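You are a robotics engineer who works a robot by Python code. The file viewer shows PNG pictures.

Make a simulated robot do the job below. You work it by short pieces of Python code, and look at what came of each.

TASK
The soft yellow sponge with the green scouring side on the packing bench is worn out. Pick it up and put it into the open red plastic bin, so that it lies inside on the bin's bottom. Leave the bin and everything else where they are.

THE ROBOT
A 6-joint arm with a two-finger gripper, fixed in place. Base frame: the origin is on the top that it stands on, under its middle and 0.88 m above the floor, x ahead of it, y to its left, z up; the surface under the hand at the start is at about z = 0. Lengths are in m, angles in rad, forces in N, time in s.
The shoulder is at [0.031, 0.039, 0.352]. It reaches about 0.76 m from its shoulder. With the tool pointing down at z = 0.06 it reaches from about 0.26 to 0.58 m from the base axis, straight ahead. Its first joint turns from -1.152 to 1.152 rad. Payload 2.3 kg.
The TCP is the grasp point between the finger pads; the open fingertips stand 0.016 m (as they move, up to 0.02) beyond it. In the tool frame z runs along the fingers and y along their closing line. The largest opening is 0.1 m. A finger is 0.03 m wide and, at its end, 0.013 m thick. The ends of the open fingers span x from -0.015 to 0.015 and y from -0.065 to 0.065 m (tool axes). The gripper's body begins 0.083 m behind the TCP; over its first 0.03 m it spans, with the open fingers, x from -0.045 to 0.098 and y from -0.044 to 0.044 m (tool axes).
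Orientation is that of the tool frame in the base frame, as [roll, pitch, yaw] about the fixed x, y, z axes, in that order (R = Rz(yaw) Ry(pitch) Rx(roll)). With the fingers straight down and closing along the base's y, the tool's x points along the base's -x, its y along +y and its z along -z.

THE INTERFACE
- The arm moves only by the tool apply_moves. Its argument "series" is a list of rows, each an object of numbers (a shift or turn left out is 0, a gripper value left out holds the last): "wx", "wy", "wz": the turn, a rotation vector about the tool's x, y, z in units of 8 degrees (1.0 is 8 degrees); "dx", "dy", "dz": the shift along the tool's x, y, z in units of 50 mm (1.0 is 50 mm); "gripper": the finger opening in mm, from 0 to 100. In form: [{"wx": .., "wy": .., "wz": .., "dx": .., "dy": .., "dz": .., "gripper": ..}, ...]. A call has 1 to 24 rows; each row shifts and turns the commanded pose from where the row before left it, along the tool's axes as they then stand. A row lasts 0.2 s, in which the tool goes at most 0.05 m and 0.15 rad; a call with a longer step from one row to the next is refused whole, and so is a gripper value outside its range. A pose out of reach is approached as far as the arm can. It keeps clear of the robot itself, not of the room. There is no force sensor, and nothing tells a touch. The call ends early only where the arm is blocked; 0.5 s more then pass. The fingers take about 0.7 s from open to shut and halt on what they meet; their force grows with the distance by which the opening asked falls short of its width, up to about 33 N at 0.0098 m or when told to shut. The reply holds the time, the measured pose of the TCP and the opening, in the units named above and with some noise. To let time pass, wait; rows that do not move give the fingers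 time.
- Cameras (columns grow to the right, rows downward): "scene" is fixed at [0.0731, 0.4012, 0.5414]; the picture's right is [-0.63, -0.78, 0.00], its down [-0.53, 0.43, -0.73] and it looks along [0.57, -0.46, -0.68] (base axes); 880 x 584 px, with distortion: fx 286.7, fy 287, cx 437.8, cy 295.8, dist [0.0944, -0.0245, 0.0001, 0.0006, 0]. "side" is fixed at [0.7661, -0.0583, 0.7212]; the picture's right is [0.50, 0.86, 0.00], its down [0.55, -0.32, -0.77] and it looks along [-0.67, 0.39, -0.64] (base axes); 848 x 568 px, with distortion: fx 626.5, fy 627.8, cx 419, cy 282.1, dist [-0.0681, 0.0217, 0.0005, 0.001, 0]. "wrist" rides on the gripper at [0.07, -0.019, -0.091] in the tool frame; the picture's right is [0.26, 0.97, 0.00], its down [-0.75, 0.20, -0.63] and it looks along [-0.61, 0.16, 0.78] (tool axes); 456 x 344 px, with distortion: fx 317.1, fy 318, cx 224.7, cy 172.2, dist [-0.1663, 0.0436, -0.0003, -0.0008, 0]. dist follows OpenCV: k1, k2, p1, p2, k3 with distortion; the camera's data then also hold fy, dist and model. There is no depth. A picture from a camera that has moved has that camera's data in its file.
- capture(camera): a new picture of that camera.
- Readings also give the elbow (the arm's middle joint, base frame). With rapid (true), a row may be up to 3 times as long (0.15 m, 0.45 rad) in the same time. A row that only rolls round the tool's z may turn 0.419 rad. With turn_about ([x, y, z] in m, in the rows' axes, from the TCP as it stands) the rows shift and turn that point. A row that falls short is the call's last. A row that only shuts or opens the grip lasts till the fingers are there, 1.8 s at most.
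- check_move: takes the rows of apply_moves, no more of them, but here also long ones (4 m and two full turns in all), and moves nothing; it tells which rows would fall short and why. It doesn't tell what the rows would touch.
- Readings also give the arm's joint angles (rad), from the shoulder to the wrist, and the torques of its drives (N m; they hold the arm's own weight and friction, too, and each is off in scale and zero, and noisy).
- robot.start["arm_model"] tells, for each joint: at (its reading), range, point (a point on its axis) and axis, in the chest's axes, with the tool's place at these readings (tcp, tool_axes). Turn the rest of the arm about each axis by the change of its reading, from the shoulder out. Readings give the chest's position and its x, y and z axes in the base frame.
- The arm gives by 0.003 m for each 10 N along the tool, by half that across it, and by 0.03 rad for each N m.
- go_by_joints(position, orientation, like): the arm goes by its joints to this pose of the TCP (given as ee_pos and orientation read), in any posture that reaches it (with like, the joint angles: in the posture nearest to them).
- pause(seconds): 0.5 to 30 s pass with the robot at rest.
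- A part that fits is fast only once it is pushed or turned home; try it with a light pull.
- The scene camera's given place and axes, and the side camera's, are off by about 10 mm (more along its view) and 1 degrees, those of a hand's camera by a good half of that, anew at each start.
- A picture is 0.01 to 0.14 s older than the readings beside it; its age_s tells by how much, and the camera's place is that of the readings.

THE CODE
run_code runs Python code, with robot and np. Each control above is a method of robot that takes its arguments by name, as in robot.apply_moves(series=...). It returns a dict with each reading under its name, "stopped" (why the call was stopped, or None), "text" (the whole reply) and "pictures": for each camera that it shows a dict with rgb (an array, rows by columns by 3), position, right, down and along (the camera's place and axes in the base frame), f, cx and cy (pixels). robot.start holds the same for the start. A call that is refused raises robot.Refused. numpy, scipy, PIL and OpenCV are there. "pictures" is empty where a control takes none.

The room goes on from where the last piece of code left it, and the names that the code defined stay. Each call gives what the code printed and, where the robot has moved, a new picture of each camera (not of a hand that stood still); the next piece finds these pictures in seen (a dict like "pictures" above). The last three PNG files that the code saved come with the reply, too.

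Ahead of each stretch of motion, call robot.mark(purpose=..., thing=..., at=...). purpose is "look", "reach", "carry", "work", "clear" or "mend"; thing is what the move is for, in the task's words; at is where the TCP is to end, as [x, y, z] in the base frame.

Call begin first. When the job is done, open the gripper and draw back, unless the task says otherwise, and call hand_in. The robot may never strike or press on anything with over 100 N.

Request:
begin()

```text
The code runs in /workdir/runs/start0.
t: 0.0
ee_pos: [0.239, 0.3008, 0.4424]
orientation: [-3.142, 0.001, -3.141]
finger_gap: 0.1
joint angles: [-0.901, 0.223, 0.0, 1.374, 0.0, 1.545, 0.899]
joint torques: [-0.14, -6.0, -0.19, -3.31, 0.1, -0.05, -0.02]
elbow: [0.0906, 0.1124, 0.6372]
chest position: [0.0009, 0.0005, 0.352]
chest axes: [[1.0, 0.0, 0.0], [0.0, 1.0, 0.0], [0.0, 0.0, 1.0]]
at 0 s; pictures: scene, wrist, side
```

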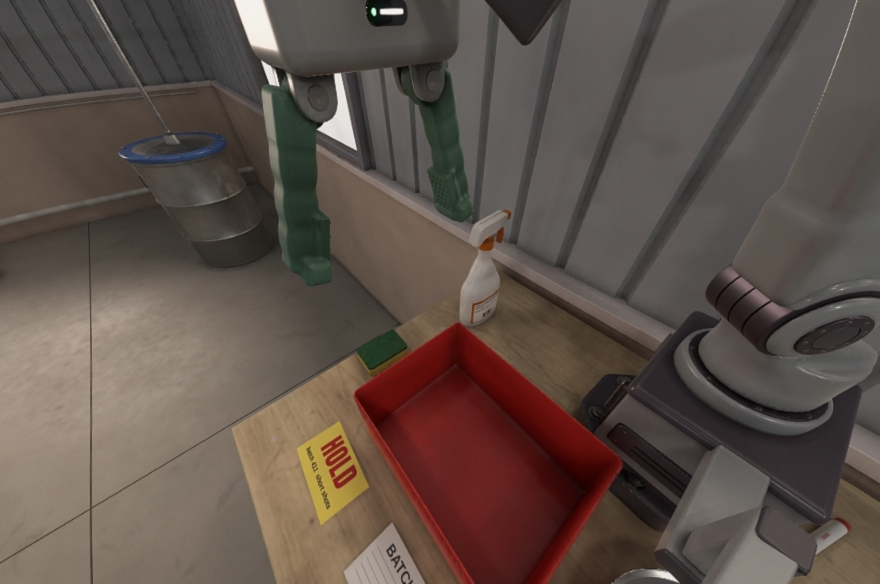

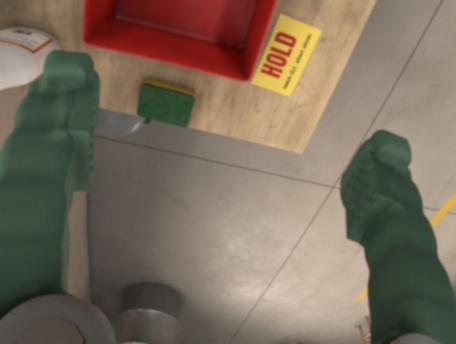

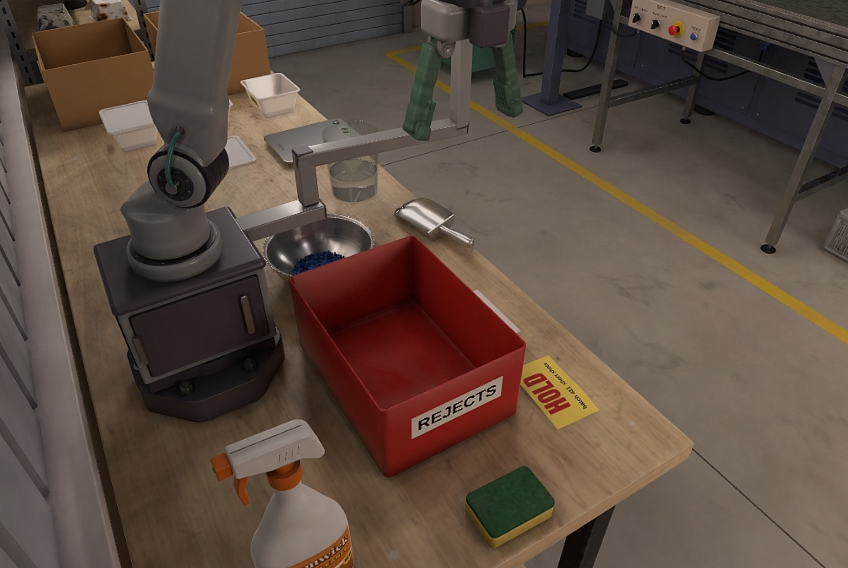

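```python
import cv2
from PIL import Image
S=robot.start
print(S.keys())
for k,v in S['pictures'].items():
    print(k,{a:b for a,b in v.items() if a!='rgb'})
print(S['arm_model'])
def crop(p,box,s,name):
    im=Image.fromarray(p['rgb']).crop(box); im=im.resize((im.width*s,im.height*s),Image.BICUBIC); im.save(name)
P=S['pictures']
crop(P['side'],(440,440,580,568),7,'a.png')
crop(P['scene'],(335,305,435,395),9,'b.png')
crop(P['wrist'],(110,50,230,150),8,'c.png')
```

```text
dict_keys(['stopped', 'text', 't', 'ee_pos', 'orientation', 'finger_gap', 'joint angles', 'joint torques', 'elbow', 'chest position', 'chest axes', 'pictures', 'arm_model'])
scene {'position': array([0.0731, 0.4012, 0.5414]), 'right': array([-0.6272, -0.7789,  0.    ]), 'down': array([-0.5324,  0.4287, -0.7299]), 'along': array([ 0.5685, -0.4578, -0.6835]), 'f': 286.7, 'cx': 437.8, 'cy': 295.8, 'fy': 287.0, 'dist': array([ 0.0944, -0.0245,  0.0001,  0.0006,  0.    ]), 'model': 'radial', 'age_s': 0.029}
wrist {'position': array([0.1696, 0.283 , 0.5348]), 'right': array([-2.581e-01,  9.661e-01,  3.000e-04]), 'down': array([0.7508, 0.2004, 0.6294]), 'along': array([ 0.608 ,  0.1626, -0.7771]), 'f': 317.1, 'cx': 224.7, 'cy': 172.2, 'fy': 318.0, 'dist': array([-0.1663,  0.0436, -0.0003, -0.0008,  0.    ]), 'model': 'radial', 'age_s': 0.042}
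side {'position': array([ 0.7661, -0.0583,  0.7212]), 'right': array([0.5034, 0.8641, 0.    ]), 'down': array([ 0.5508, -0.3209, -0.7705]), 'along': array([-0.6658,  0.3878, -0.6374]), 'f': 626.5, 'cx': 419.0, 'cy': 282.1, 'fy': 627.8, 'dist': array([-0.0681,  0.0217,  0.0005,  0.001 ,  0.    ]), 'model': 'radial', 'age_s': 0.037}
{'at': [-0.89972, 0.2234, 0.0, 1.37288, 0.0, 1.54531, 0.89972], 'range': [[-1.11701, 1.11701], [-1.46608, 2.05949], [0.0, 0.0], [0.03491, 2.56563], [-2.86234, 2.86234], [-2.00713, 2.00713], [-3.00197, 3.00197]], 'point': [[0.0, 0.0, -0.112], [0.0311, 0.0392, 0.0], [0.0434, 0.0546, 0.0869], [0.0878, 0.1106, 0.2839], [0.1366, 0.172, 0.3079], [0.2393, 0.3014, 0.3037], [0.2393, 0.3014, 0.2407]], 'axis': [[0.0, 0.0, -1.0], [-0.7832, 0.6218, 0.0], [0.0, 0.0, 0.0], [-0.7832, 0.6218, 0.0], [0.6216, 0.7829, -0.0255], [-0.7832, 0.6218, 0.0], [0.0, 0.0, -1.0]], 'slides': [False, False, False, False, False, False, False], 'tcp': [0.2393, 0.3014, 0.0907], 'tool_axes': [[-1.0, -0.0002, 0.0], [-0.0002, 1.0, 0.0], [0.0, 0.0, -1.0]]}
at 0 s; pictures: a.png, b.png, c.png
```

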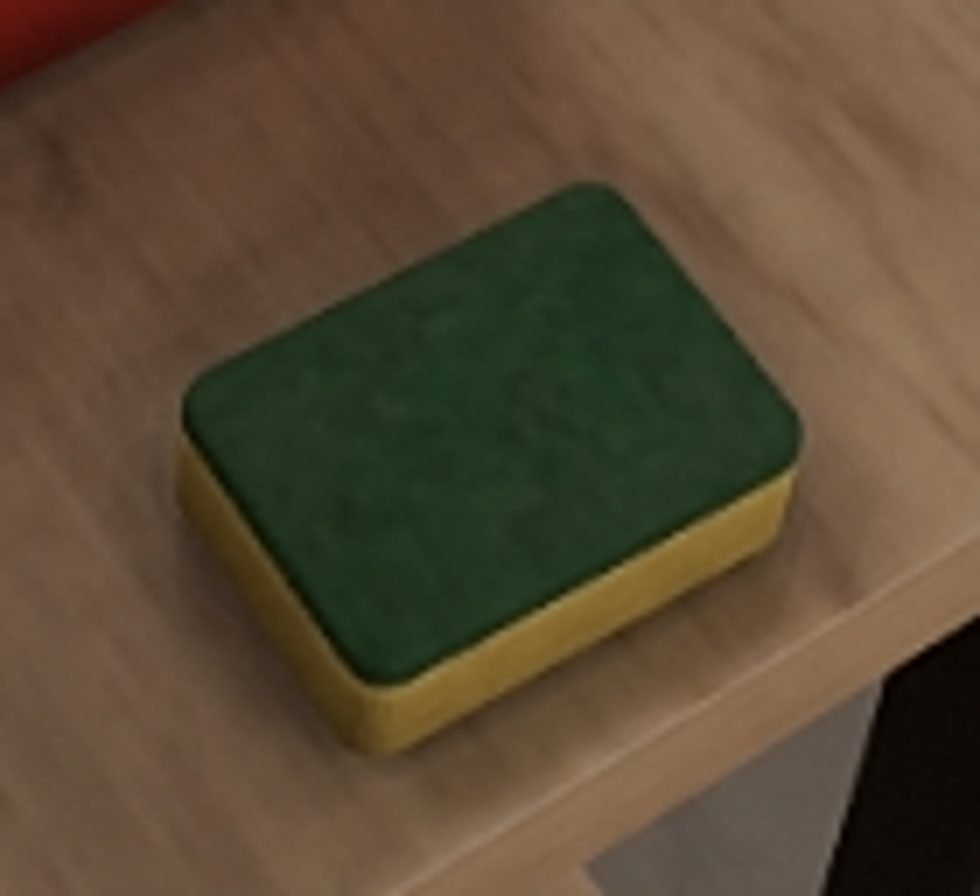

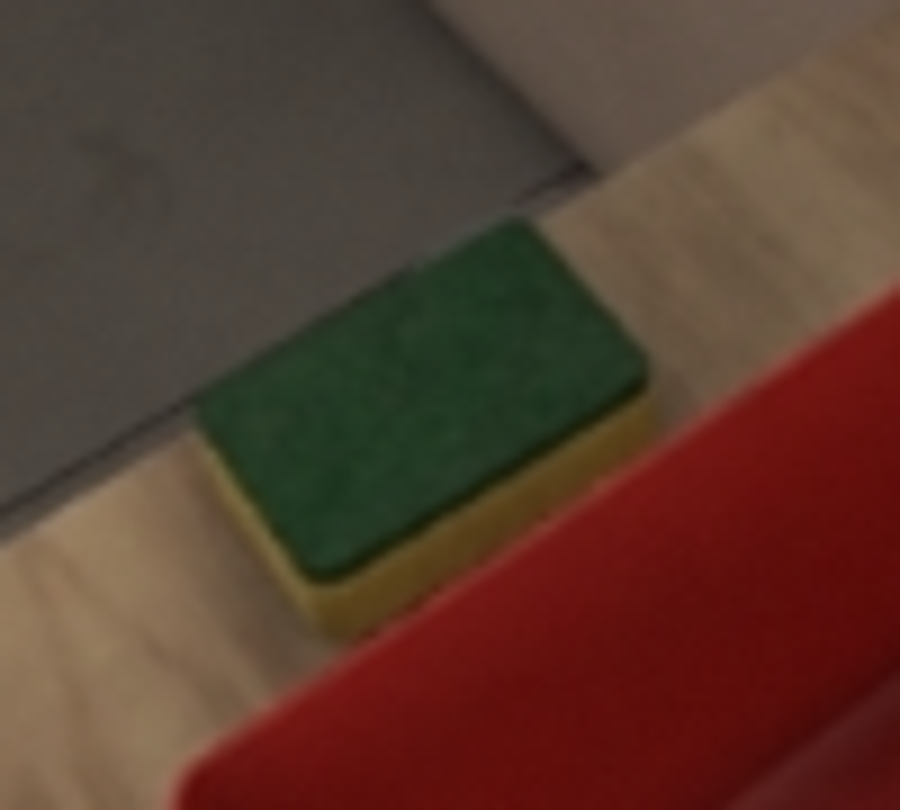

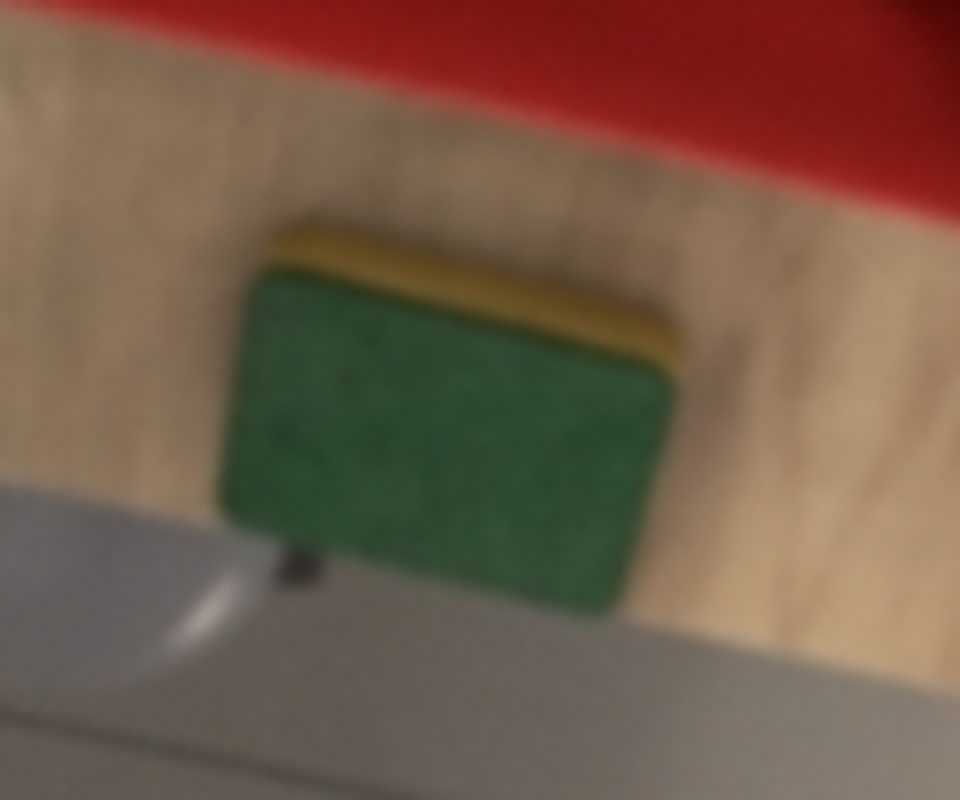

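```python
def K(p): return np.array([[p['f'],0,p['cx']],[0,p['fy'],p['cy']],[0,0,1.]])
def Rm(p): return np.array([p['right'],p['down'],p['along']]).T
def ray(p,uv):
    n=cv2.undistortPointsIter(np.array([[uv]],float),K(p),np.array(p['dist'],float),None,None,(3,100,1e-9))[0,0]
    d=Rm(p)@np.array([n[0],n[1],1]); return np.array(p['position']),d/np.linalg.norm(d)
def onz(p,uv,z):
    o,d=ray(p,uv); return o+d*(z-o[2])/d[2]
def tri(*obs):
    A=np.zeros((3,3));b=np.zeros(3);rs=[ray(p,uv) for p,uv in obs]
    for o,d in rs:
        M=np.eye(3)-np.outer(d,d);A+=M;b+=M@o
    x=np.linalg.solve(A,b)
    return x,[round(float(np.linalg.norm(np.cross(x-o,d))),4) for o,d in rs]
def proj(p,X):
    X=np.atleast_2d(X).astype(float);c=(X-p['position'])@Rm(p)
    return cv2.projectPoints(c,np.zeros(3),np.zeros(3),K(p),np.array(p['dist'],float))[0][:,0]
np.set_printoptions(precision=4,suppress=True)
def un(o,s,uv): return (o[0]+uv[0]/s-.5,o[1]+uv[1]/s-.5)
sd=[un((440,440),7,u) for u in [(165,393),(600,163),(822,445),(372,703)]]
sc=[un((335,305),9,u) for u in [(660,372),(316,590),(186,402),(520,205)]]
wr=[un((110,50),8,u) for u in [(255,265),(688,372),(612,628),(208,524)]]
for i in range(4):
    print(tri((P['side'],sd[i]),(P['scene'],sc[i]),(P['wrist'],wr[i])), onz(P['side'],sd[i],.03),onz(P['scene'],sc[i],.03),onz(P['wrist'],wr[i],.03))
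print('bin rim')
for a,b in [((385,410),(459,323)),((525,344),(355,393)),((291,277),(622,462))]:
    print(tri((P['side'],a),(P['scene'],b)))
print(tri((P['side'],(692,443)),(P['scene'],(232,428)),(P['wrist'],(303,153))))
crop(P['side'],(270,210,560,490),4,'a.png')
crop(P['scene'],(330,300,650,584),4,'b.png')
crop(P['wrist'],(0,0,456,344),3,'c.png')
```

```text
(array([0.4209, 0.2038, 0.0181]), [0.0025, 0.0029, 0.0053]) [0.4276 0.2016 0.03  ] [0.4148 0.2105 0.03  ] [0.4122 0.2012 0.03  ]
(array([0.4218, 0.3005, 0.0175]), [0.0027, 0.0016, 0.0043]) [0.4285 0.2969 0.03  ] [0.4138 0.3044 0.03  ] [0.4141 0.2961 0.03  ]
(array([0.4897, 0.298 , 0.0179]), [0.0028, 0.0029, 0.0054]) [0.4946 0.2949 0.03  ] [0.4792 0.3033 0.03  ] [0.4816 0.2924 0.03  ]
(array([0.4883, 0.2012, 0.0185]), [0.0027, 0.0038, 0.0065]) [0.4937 0.1995 0.03  ] [0.4815 0.2085 0.03  ] [0.4775 0.1977 0.03  ]
bin rim
(array([0.3323, 0.1442, 0.1301]), [0.0028, 0.0028])
(array([0.328 , 0.3597, 0.1271]), [0.0005, 0.0005])
(array([0.0351, 0.1399, 0.1286]), [0.0041, 0.0041])
(array([ 0.5023,  0.5474, -0.0174]), [0.0008, 0.0031, 0.0037])
at 0 s; pictures: a.png, b.png, c.png
```

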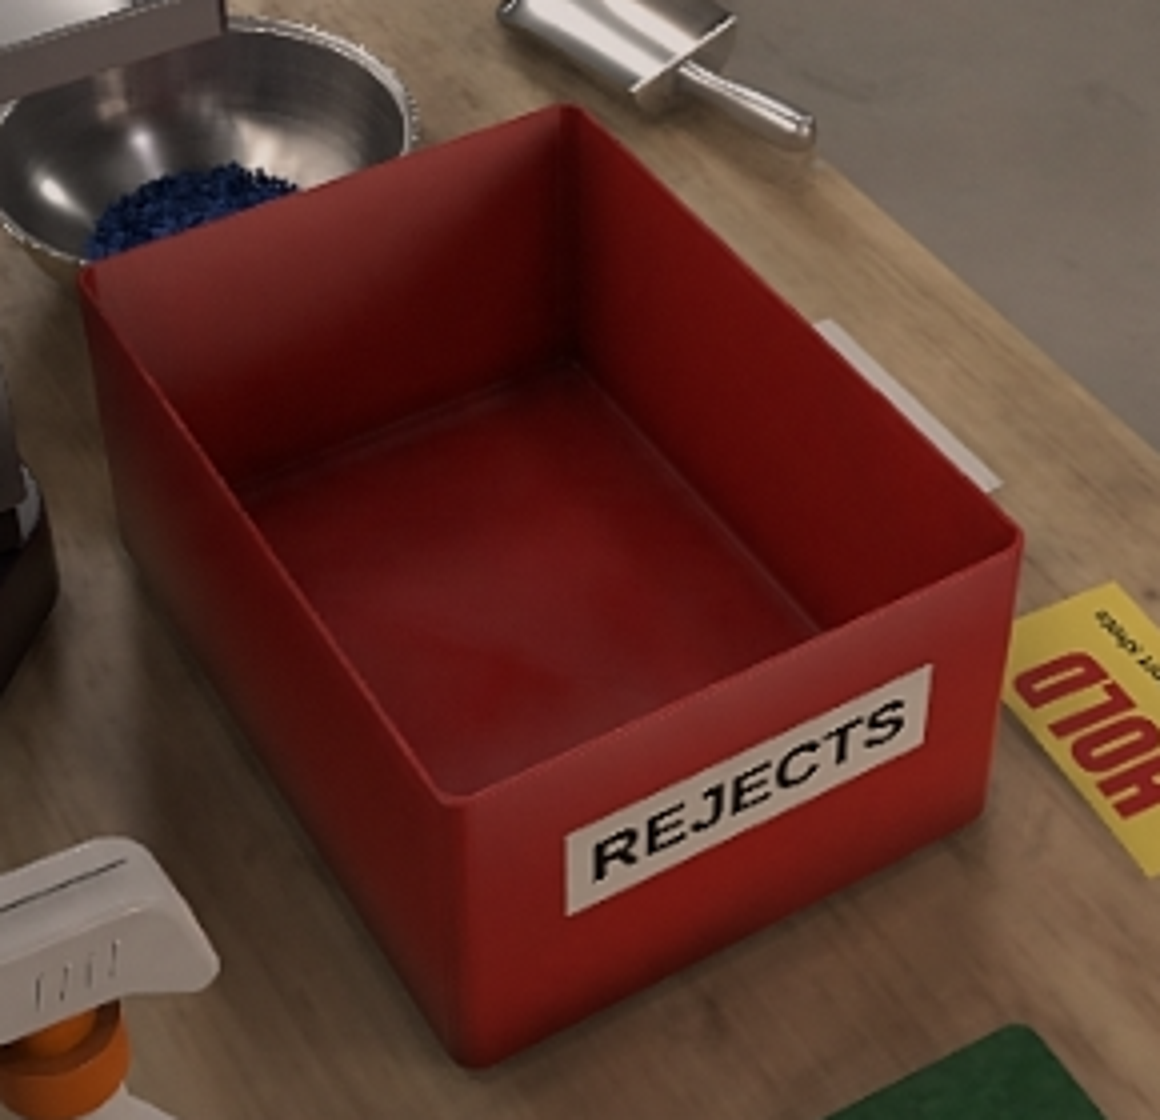

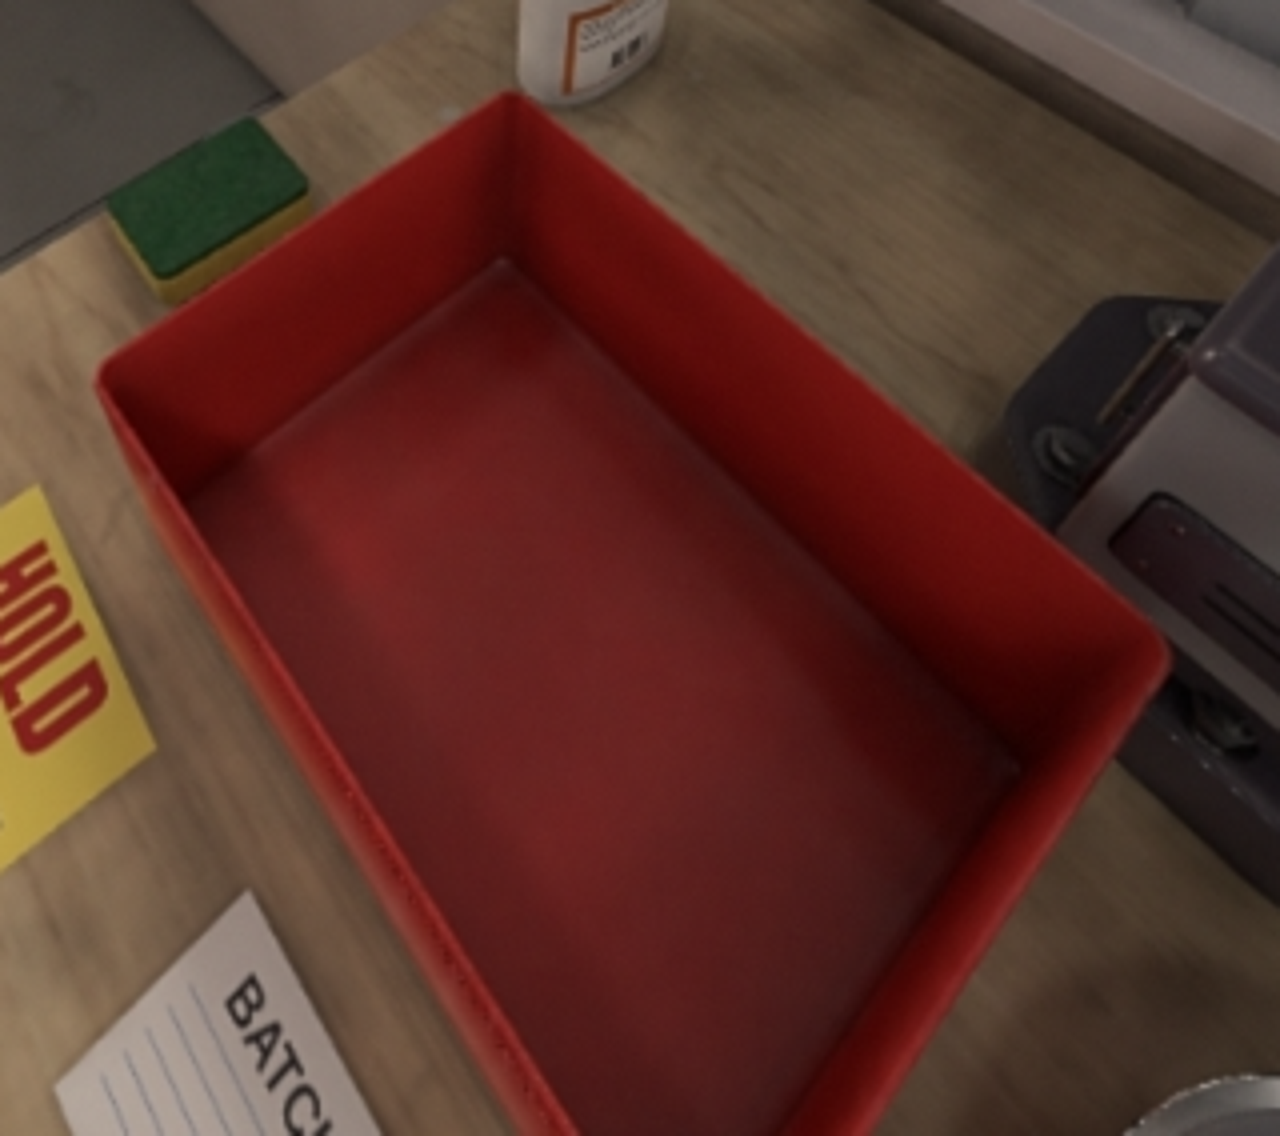

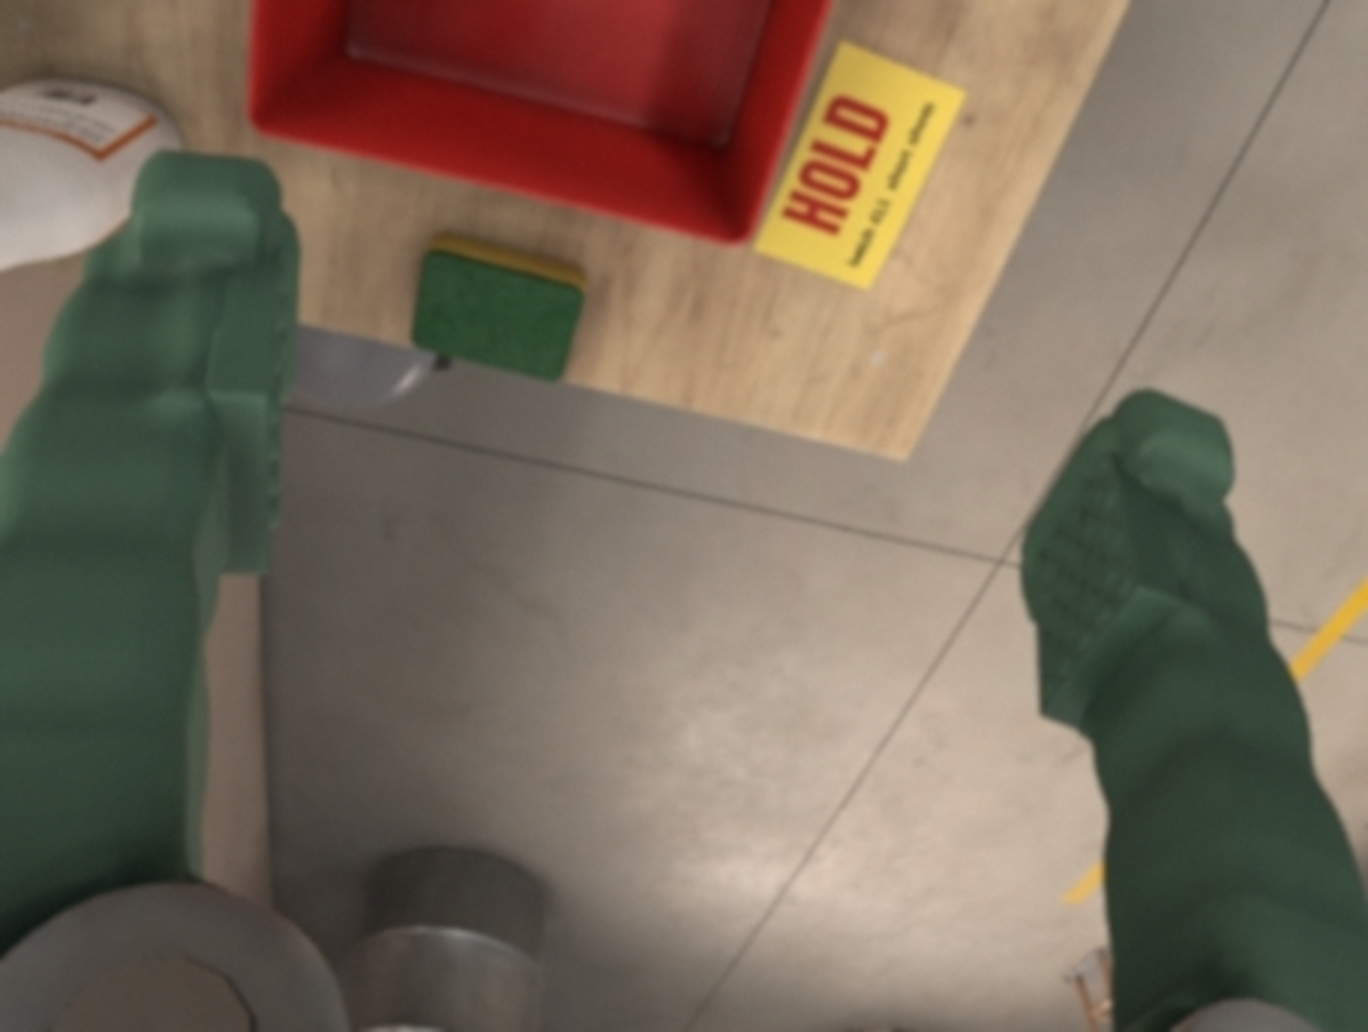

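```python
crop(P['side'],(500,330,710,480),5,'a.png')
crop(P['scene'],(220,400,430,584),5,'b.png')
crop(P['side'],(220,0,560,260),4,'c.png')
```

```text
at 0 s; pictures: a.png, b.png, c.png
```

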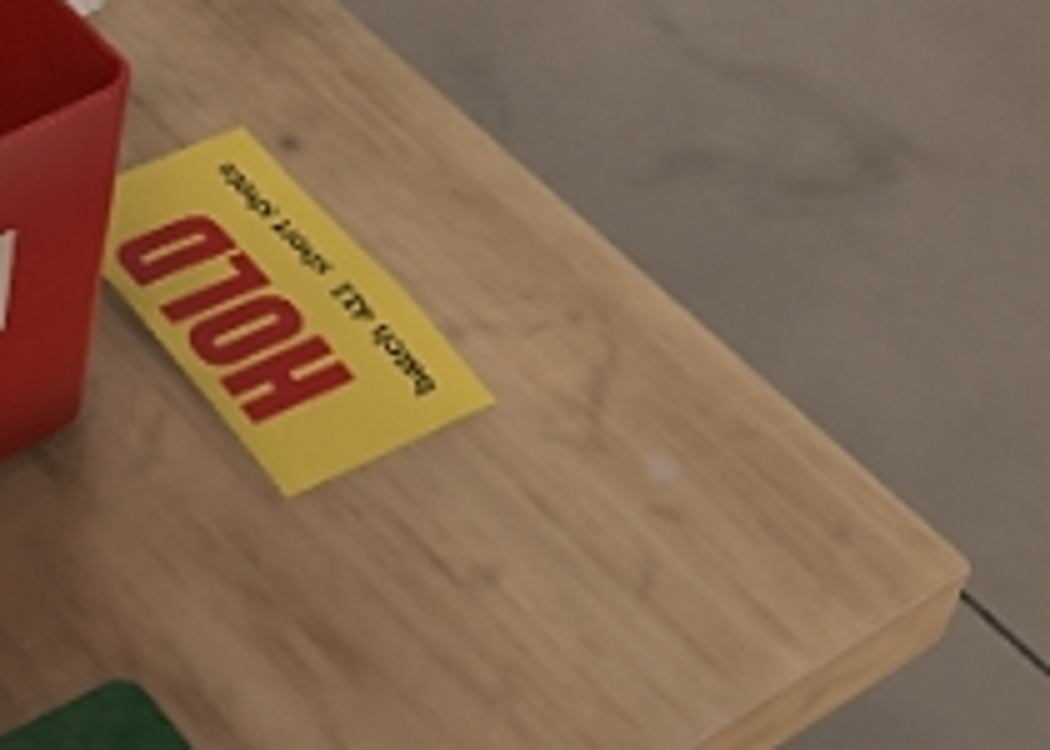

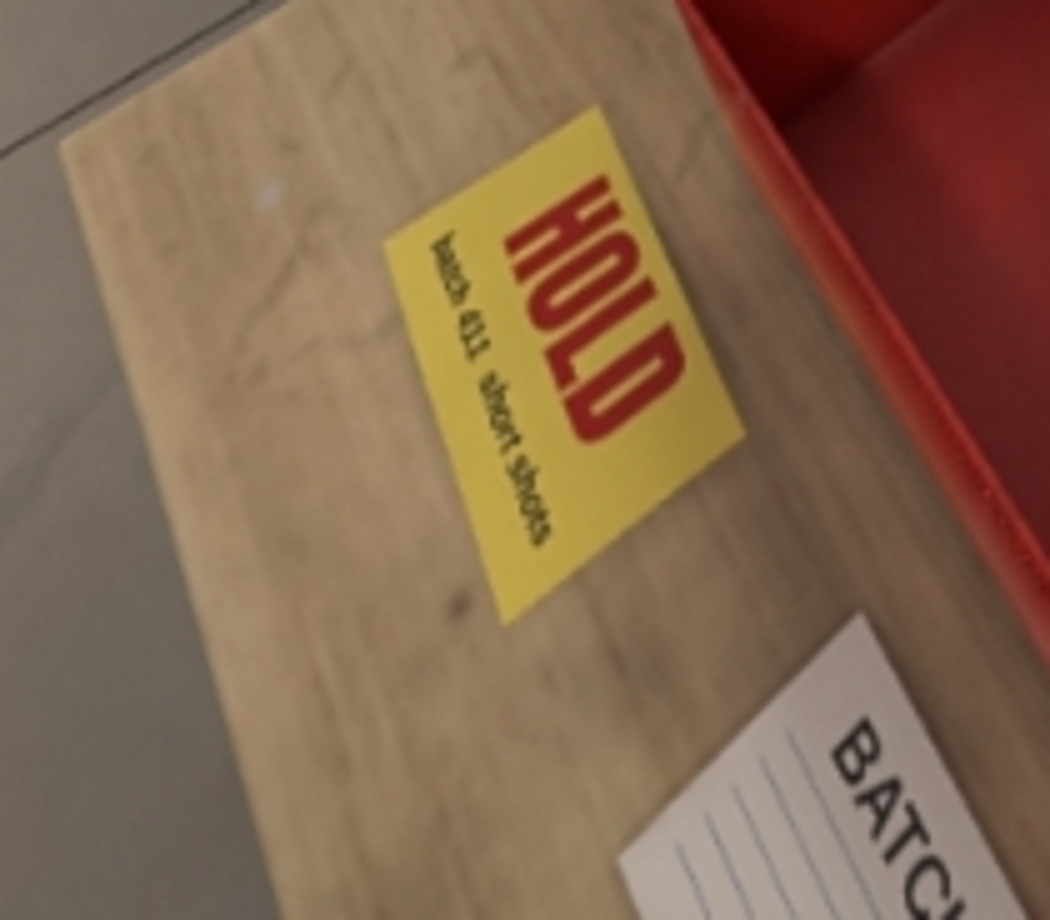

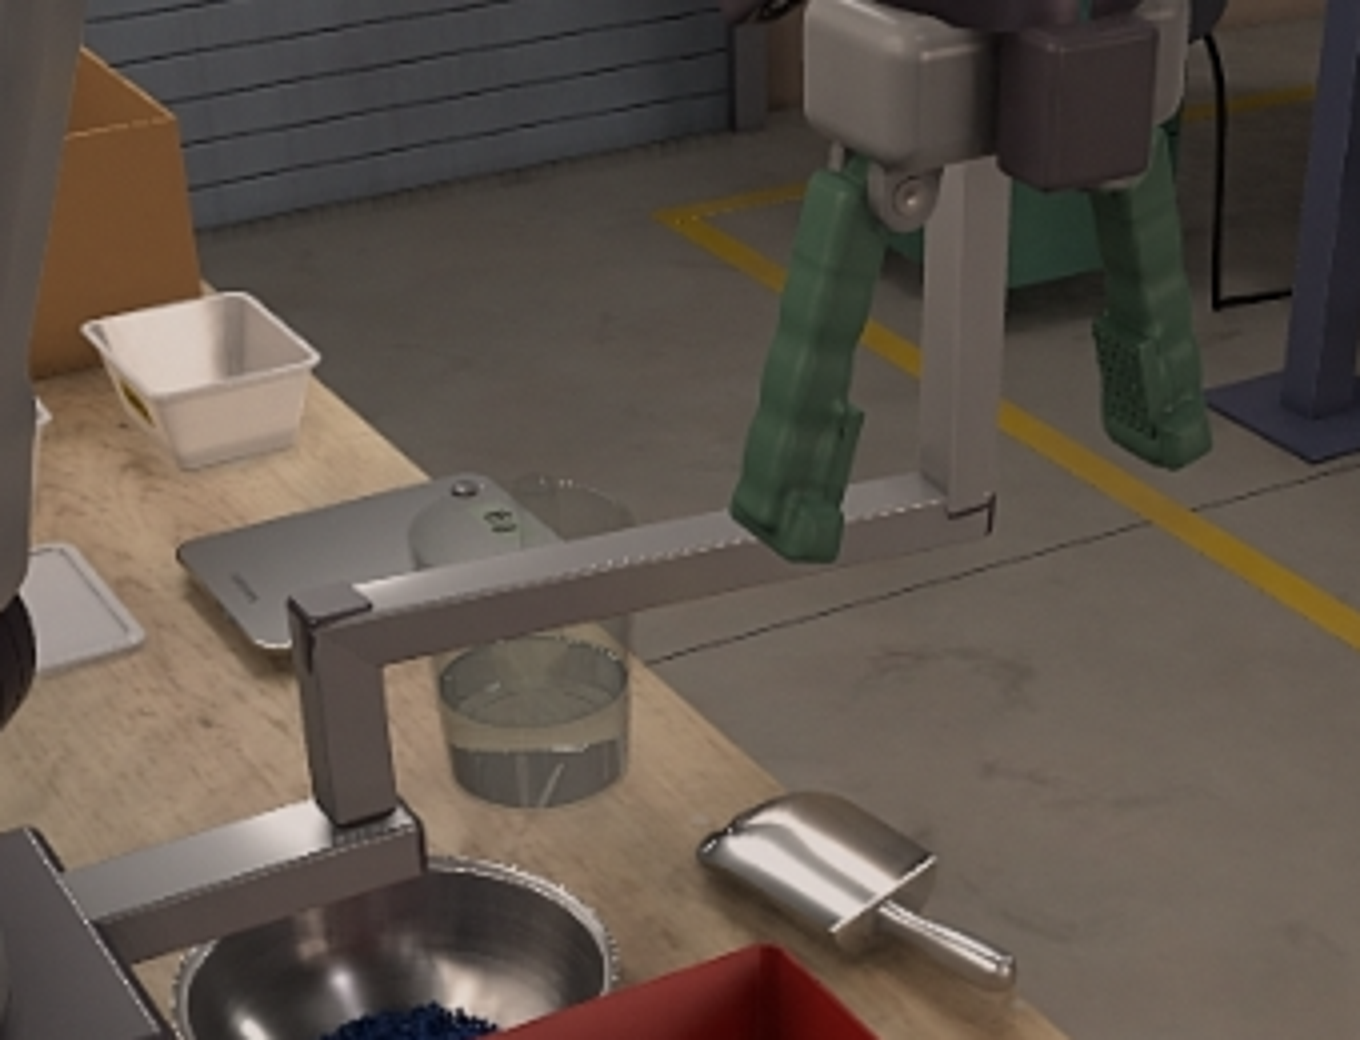

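```python
from scipy.optimize import least_squares
from scipy.spatial.transform import Rotation as Rot
A=lambda u:un((500,330),5,u); B=lambda u:un((220,400),5,u); C=lambda u:un((0,0),3,u)
A2=lambda u:un((270,210),4,u); B2=lambda u:un((330,300),4,u)
pts={ # name:(zprior,obs)
'h1':(0.0005,{'side':A((288,498)),'scene':B((598,104)),'wrist':C((753,251))}),
'h2':(0.0005,{'side':A((497,403)),'scene':B((383,244)),'wrist':C((867,290))}),
'h3':(0.0005,{'side':A((243,126)),'scene':B((504,628)),'wrist':C((966,93))}),
'h4':(0.0005,{'scene':B((746,435)),'wrist':C((841,41))}),
'spot':(0,{'side':A((662,467)),'scene':B((268,194)),'wrist':C((878,358))}),
'knot':(0,{'side':A((289,143)),'scene':B((459,605)),'wrist':C((968,120))}),
'tc':(0,{'side':A((972,568)),'scene':B((58,146)),'wrist':C((906,462))}),
'r1':(None,{'side':A2((455,802)),'scene':B2((512,93)),'wrist':C((254,128))}),
'r2':(None,{'side':A2((1021,536)),'scene':B2((99,374)),'wrist':C((745,243))}),
'r3':(None,{'side':A2((82,272)),'scene':B2((1168,652))}),
}
for i in range(4): pts['s%d'%i]=(None,{'side':sd[i],'scene':sc[i],'wrist':wr[i]})
cams=['side','scene','wrist']; sig={'side':(.007,.012),'scene':(.007,.012),'wrist':(.004,.007)}
def adj(p,v):
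    q=dict(p);R=Rot.from_rotvec(v[3:]).as_matrix()@Rm(p)
    q['position']=p['position']+v[:3];q['right'],q['down'],q['along']=R.T;return q
names=list(pts)
x0=np.concatenate([np.zeros(18)]+[tri(*[(P[c],u) for c,u in pts[n][1].items()])[0] for n in names])
def res(x):
    r=[];Q={c:adj(P[c],x[6*i:6*i+6]) for i,c in enumerate(cams)}
    for i,c in enumerate(cams): r+=list(x[6*i:6*i+3]/sig[c][0])+list(x[6*i+3:6*i+6]/sig[c][1])
    for j,n in enumerate(names):
        X=x[18+3*j:21+3*j]
        if pts[n][0] is not None: r.append((X[2]-pts[n][0])/.0007)
        for c,u in pts[n][1].items(): r+=list((proj(Q[c],X)[0]-u)/0.7)
    return np.array(r)
sol=least_squares(res,x0);x=sol.x
print(sol.cost,x[:18].reshape(3,6))
Q={c:adj(P[c],x[6*i:6*i+6]) for i,c in enumerate(cams)}
for j,n in enumerate(names): print(n,x[18+3*j:21+3*j])
print('r4',onz(Q['side'],A2((567,105)),.143))
print('bin bottom inner',tri((Q['scene'],B2((503,260))),(Q['wrist'],C((350,55)))))
print('sponge bottom',onz(Q['side'],un((440,440),7,(372,765)),0))
print('bottle head',tri((Q['side'],(218,467)),(Q['scene'],(509,213))),tri((Q['side'],(316,440)),(Q['scene'],(473,235))))
print('finger tips',tri((Q['side'],un((220,0),4,(795,545))),(Q['scene'],(458,215))),tri((Q['side'],un((220,0),4,(1170,452))),(Q['scene'],(312,278))))
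```

```text
8.029883972025312 [[-0.0058 -0.0025  0.0024  0.0033  0.0081 -0.0039]
 [-0.0029 -0.0034  0.003   0.0091 -0.0085 -0.0155]
 [ 0.0028  0.0019 -0.0005 -0.0002  0.0001  0.0094]]
h1 [0.3795 0.3902 0.0007]
h2 [0.3842 0.466  0.0005]
h3 [0.2569 0.4747 0.0004]
h4 [0.2518 0.3986 0.0005]
spot [0.4269 0.4907 0.0002]
knot [0.2705 0.4825 0.    ]
tc [ 0.4972  0.5417 -0.0003]
r1 [0.3254 0.1442 0.1397]
r2 [0.3229 0.3577 0.1406]
r3 [0.03   0.1429 0.1369]
s0 [0.4149 0.2051 0.0309]
s1 [0.4161 0.3002 0.0315]
s2 [0.4829 0.2976 0.0317]
s3 [0.4814 0.2023 0.0306]
r4 [0.0355 0.3497 0.143 ]
bin bottom inner (array([0.324 , 0.1466, 0.0074]), [0.0003, 0.0003])
sponge bottom [0.4785 0.2071 0.    ]
bottle head (array([ 0.3988, -0.0539,  0.2634]), [0.0029, 0.0029]) (array([0.4053, 0.0359, 0.2475]), [0.0005, 0.0005])
finger tips (array([0.2331, 0.2451, 0.4278]), [0.0022, 0.0022]) (array([0.2348, 0.3693, 0.4259]), [0.0008, 0.0008])
at 0 s; pictures: none, as the robot has not moved
```

```python
from scipy.spatial.transform import Slerp
def Rdown(a): # tool x at base azimuth a (deg), fingers down
    a=np.radians(a);x=np.array([np.cos(a),np.sin(a),0]);z=np.array([0,0,-1.]);return np.array([x,np.cross(z,x),z]).T
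cmd={'p':np.array([0.2392,0.3011,0.4425]),'R':Rdown(180)}
def rows_for(poses,start=None):
    p,R=(cmd['p'],cmd['R']) if start is None else start;rows=[]
    for q,Rq,g in poses:
        d=R.T@(q-p)/.05;w=Rot.from_matrix(R.T@Rq).as_rotvec()/np.radians(8)
        r=dict(dx=d[0],dy=d[1],dz=d[2],wx=w[0],wy=w[1],wz=w[2]);r={k:float(v) for k,v in r.items()}
        if g is not None:r['gripper']=float(g)
        rows.append(r);p,R=q,Rq
    return rows
def ease(n,a=.3):
    t=(np.arange(n)+.5)/n;v=np.minimum(1,np.minimum(t,1-t)/a);v=np.sin(v*np.pi/2);return np.cumsum(v)/v.sum()
def bez(ctrl,ss):
    t=np.linspace(0,1,400)[:,None];c=[np.array(k,float)[None] for k in ctrl]
    while len(c)>1:c=[(1-t)*a+t*b for a,b in zip(c[:-1],c[1:])]
    c=c[0];L=np.r_[0,np.cumsum(np.linalg.norm(np.diff(c,axis=0),axis=1))]
    return np.array([np.interp(ss*L[-1],L,c[:,k]) for k in range(3)]).T
def go(poses):
    r=robot.apply_moves(series=rows_for(poses));cmd['p'],cmd['R']=poses[-1][0],poses[-1][1];print(r['text']);return r
ss=ease(15,.25)
pp=bez([cmd['p'],[0.38,0.266,0.41],[0.452,0.248,0.28],[0.452,0.248,0.10]],ss)
app=[(p,Rdown(180+(88.7-180)*s),100) for p,s in zip(pp,ss)]
rows=rows_for(app)
print(pp,max(np.linalg.norm([r['dx'],r['dy'],r['dz']]) for r in rows),max(abs(r['wz']) for r in rows))
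print(robot.check_move(series=rows)['text'])
rest=[(np.array(p),Rdown(88.7),None) for p in [[0.452,0.248,0.023],[0.452,0.248,0.2],[0.22,0.222,0.2],[0.22,0.222,0.028],[0.22,0.222,0.25]]]
print(robot.check_move(series=rows_for(app+rest))['text'])
```

```text
[[0.2463 0.2993 0.4408]
 [0.2659 0.2944 0.4349]
 [0.294  0.2874 0.4234]
 [0.3243 0.2799 0.4059]
 [0.3519 0.273  0.384 ]
 [0.3762 0.2669 0.3582]
 [0.3968 0.2618 0.3292]
 [0.4137 0.2576 0.2978]
 [0.4271 0.2542 0.2646]
 [0.4372 0.2517 0.2303]
 [0.4445 0.2499 0.1951]
 [0.4492 0.2487 0.1597]
 [0.4514 0.2482 0.1286]
 [0.452  0.248  0.1075]
 [0.452  0.248  0.1   ]] 0.719004028463488 0.9269044202025475
every row is in reach
every row is in reach
at 0 s; pictures: scene, wrist, side
```

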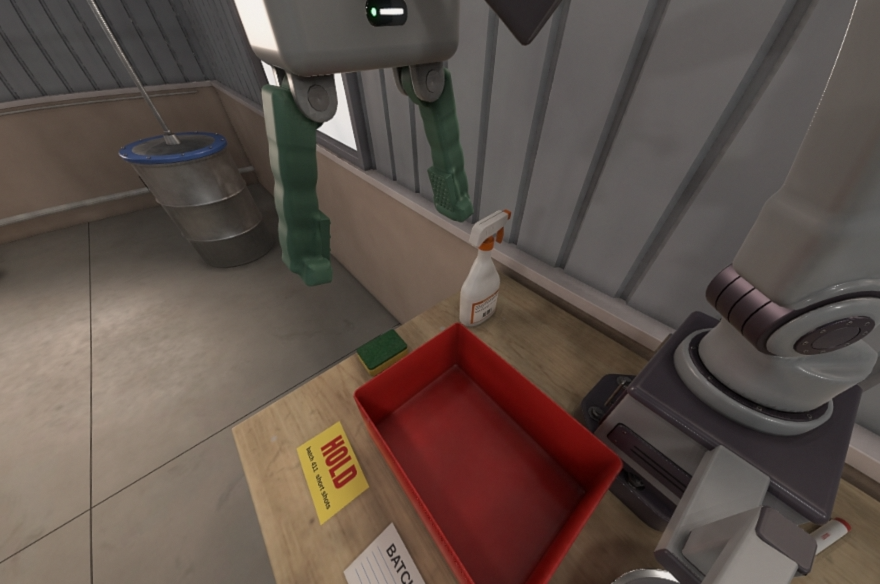

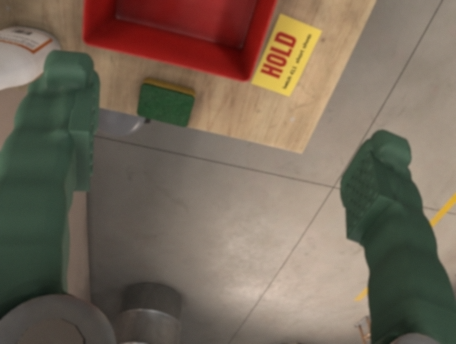

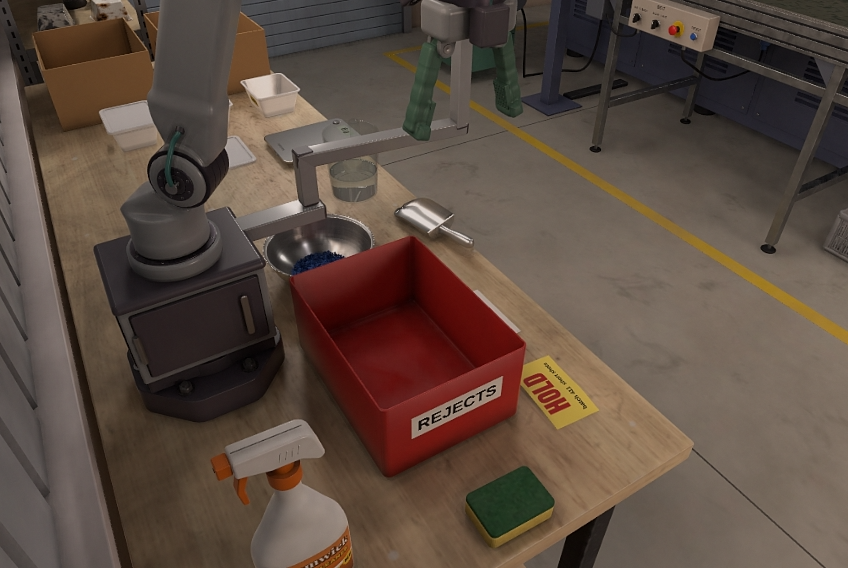

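```python
robot.mark(purpose="reach",thing="sponge",at=[0.452,0.248,0.10])
r1=go(app)
```

```text
t: 3.4
ee_pos: [0.4516, 0.2485, 0.0999]
orientation: [-3.136, 0.001, 1.548]
finger_gap: 0.1
joint angles: [-0.501, 1.091, 0.0, 1.262, 0.0, 0.792, 2.094]
joint torques: [0.12, -11.09, -0.47, -2.31, 0.07, -0.14, 0.0]
elbow: [0.2851, 0.1555, 0.4646]
joints allow a turn about the tool's z of: [0.873, -5.061]
chest position: [0.0009, 0.0005, 0.352]
chest axes: [[1.0, 0.0, 0.0], [0.0, 1.0, 0.0], [0.0, 0.0, 1.0]]
at 3 s; pictures: scene, wrist, side
```

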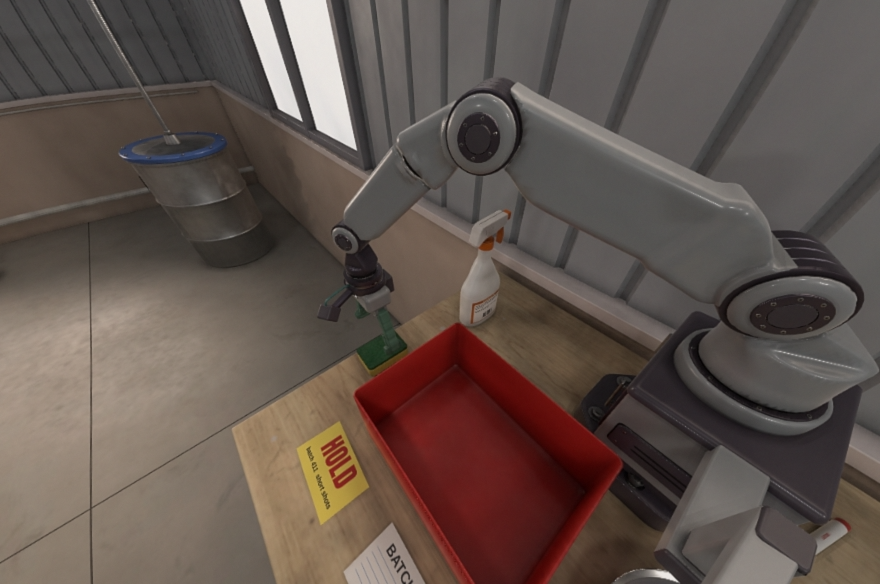

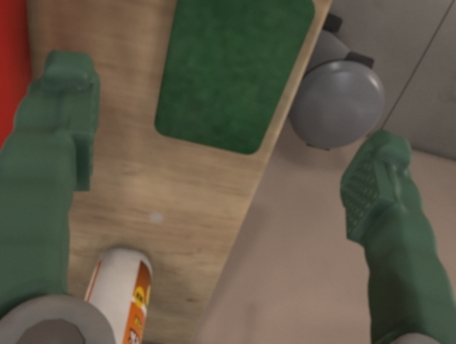

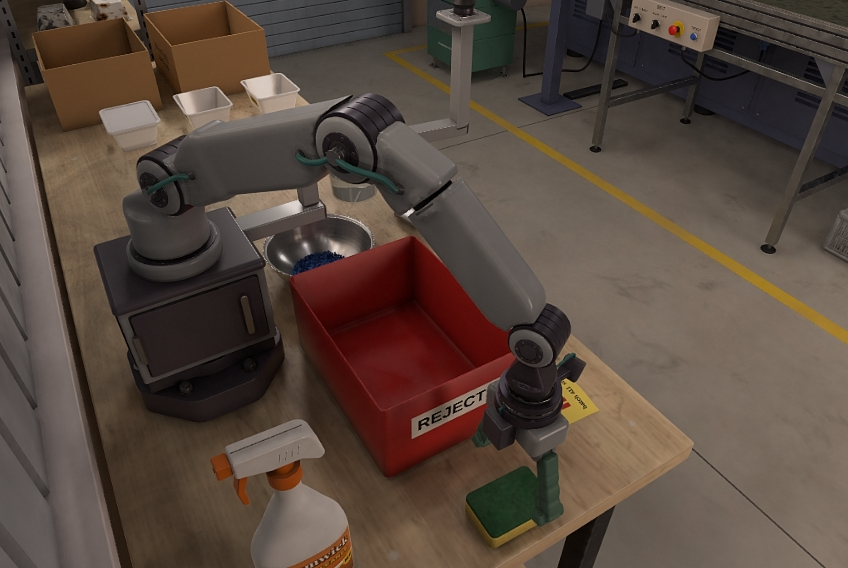

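```python
W=seen['wrist'];W1=W
for uv in [(152,132),(257,158),(318,3),(176,0)]: print(uv,onz(W,uv,.031))
im=W['rgb'].astype(int)
m=((im[...,1]>im[...,0]+15)&(im[...,1]>im[...,2]+10)).astype(np.uint8);m[:,:140]=0;m[:,325:]=0;m[170:]=0
cs,_=cv2.findContours(m,cv2.RETR_EXTERNAL,cv2.CHAIN_APPROX_NONE);c=max(cs,key=len)[:,0]
X=np.array([onz(W,u,.031)[:2] for u in c]);print(cv2.minAreaRect((X*1000).astype(np.float32)),X.min(0),X.max(0))
crop(seen['side'],(440,300,620,568),4,'a.png')
crop(seen['scene'],(300,220,440,400),6,'b.png')
```

```text
(152, 132) [0.415  0.2109 0.031 ]
(257, 158) [0.4816 0.2073 0.031 ]
(318, 3) [0.4833 0.3025 0.031 ]
(176, 0) [0.4177 0.287  0.031 ]
((449.54705810546875, 257.03814697265625), (93.17938232421875, 63.80235290527344), 88.17981719970703) [0.4167 0.2098] [0.4827 0.3027]
at 3 s; pictures: a.png, b.png
```

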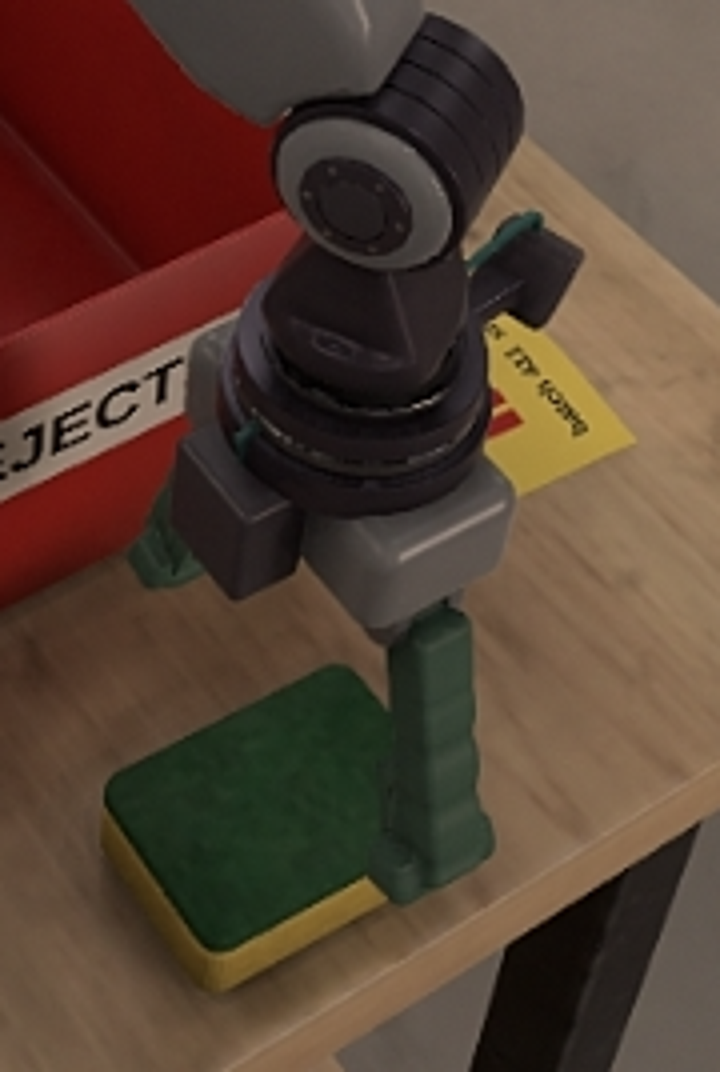

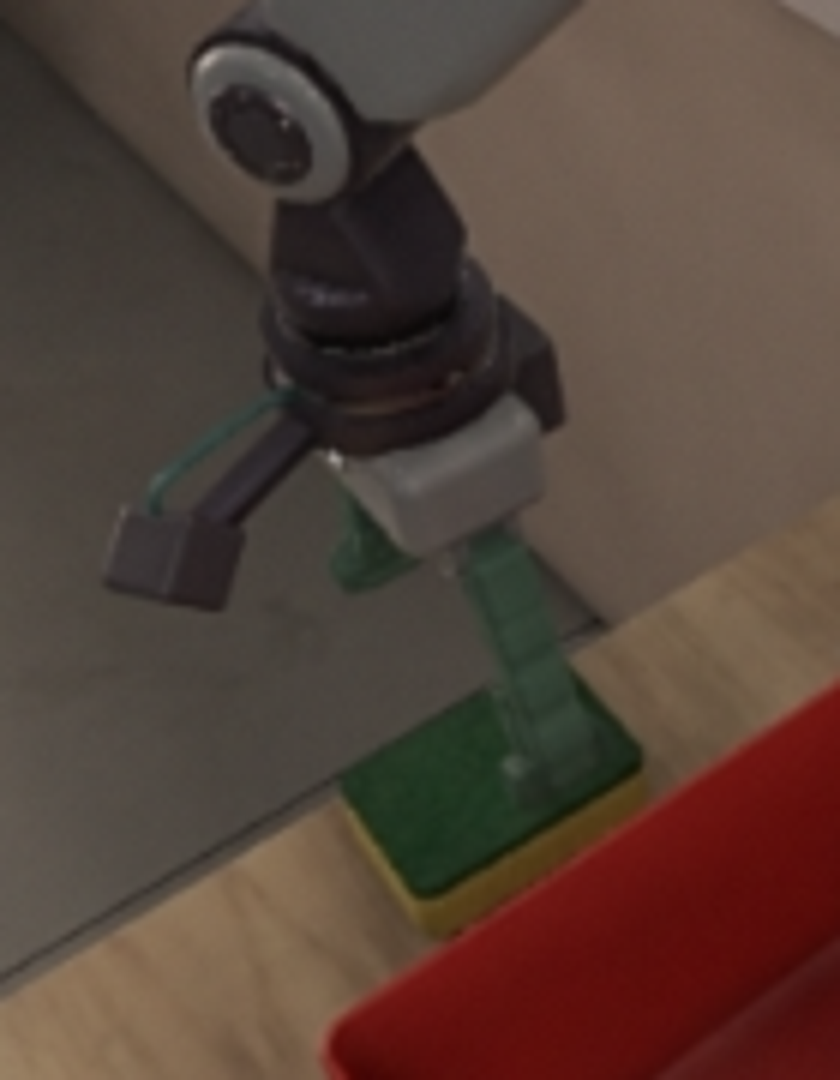

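```python
G=np.array([0.450,0.2525,0.0235]);RG=Rdown(88.5)
robot.mark(purpose="reach",thing="sponge",at=G.tolist())
pp=bez([cmd['p'],[G[0],G[1],0.07],G],ease(5,.4))
r2=go([(p,RG,100) for p in pp]+[(G,RG,100),(G,RG,54),(G,RG,54)])
```

```text
t: 6.2
ee_pos: [0.4497, 0.253, 0.0242]
orientation: [3.141, -0.002, 1.544]
finger_gap: 0.0552
joint angles: [-0.511, 1.286, 0.0, 1.175, 0.002, 0.679, 2.107]
joint torques: [-0.37, -10.83, -0.23, -2.37, 0.12, -0.09, -0.04]
elbow: [0.3007, 0.1691, 0.4084]
joints allow a turn about the tool's z of: [0.873, -5.061]
chest position: [0.0009, 0.0005, 0.352]
chest axes: [[1.0, 0.0, 0.0], [0.0, 1.0, 0.0], [0.0, 0.0, 1.0]]
at 6 s; pictures: scene, wrist, side
```

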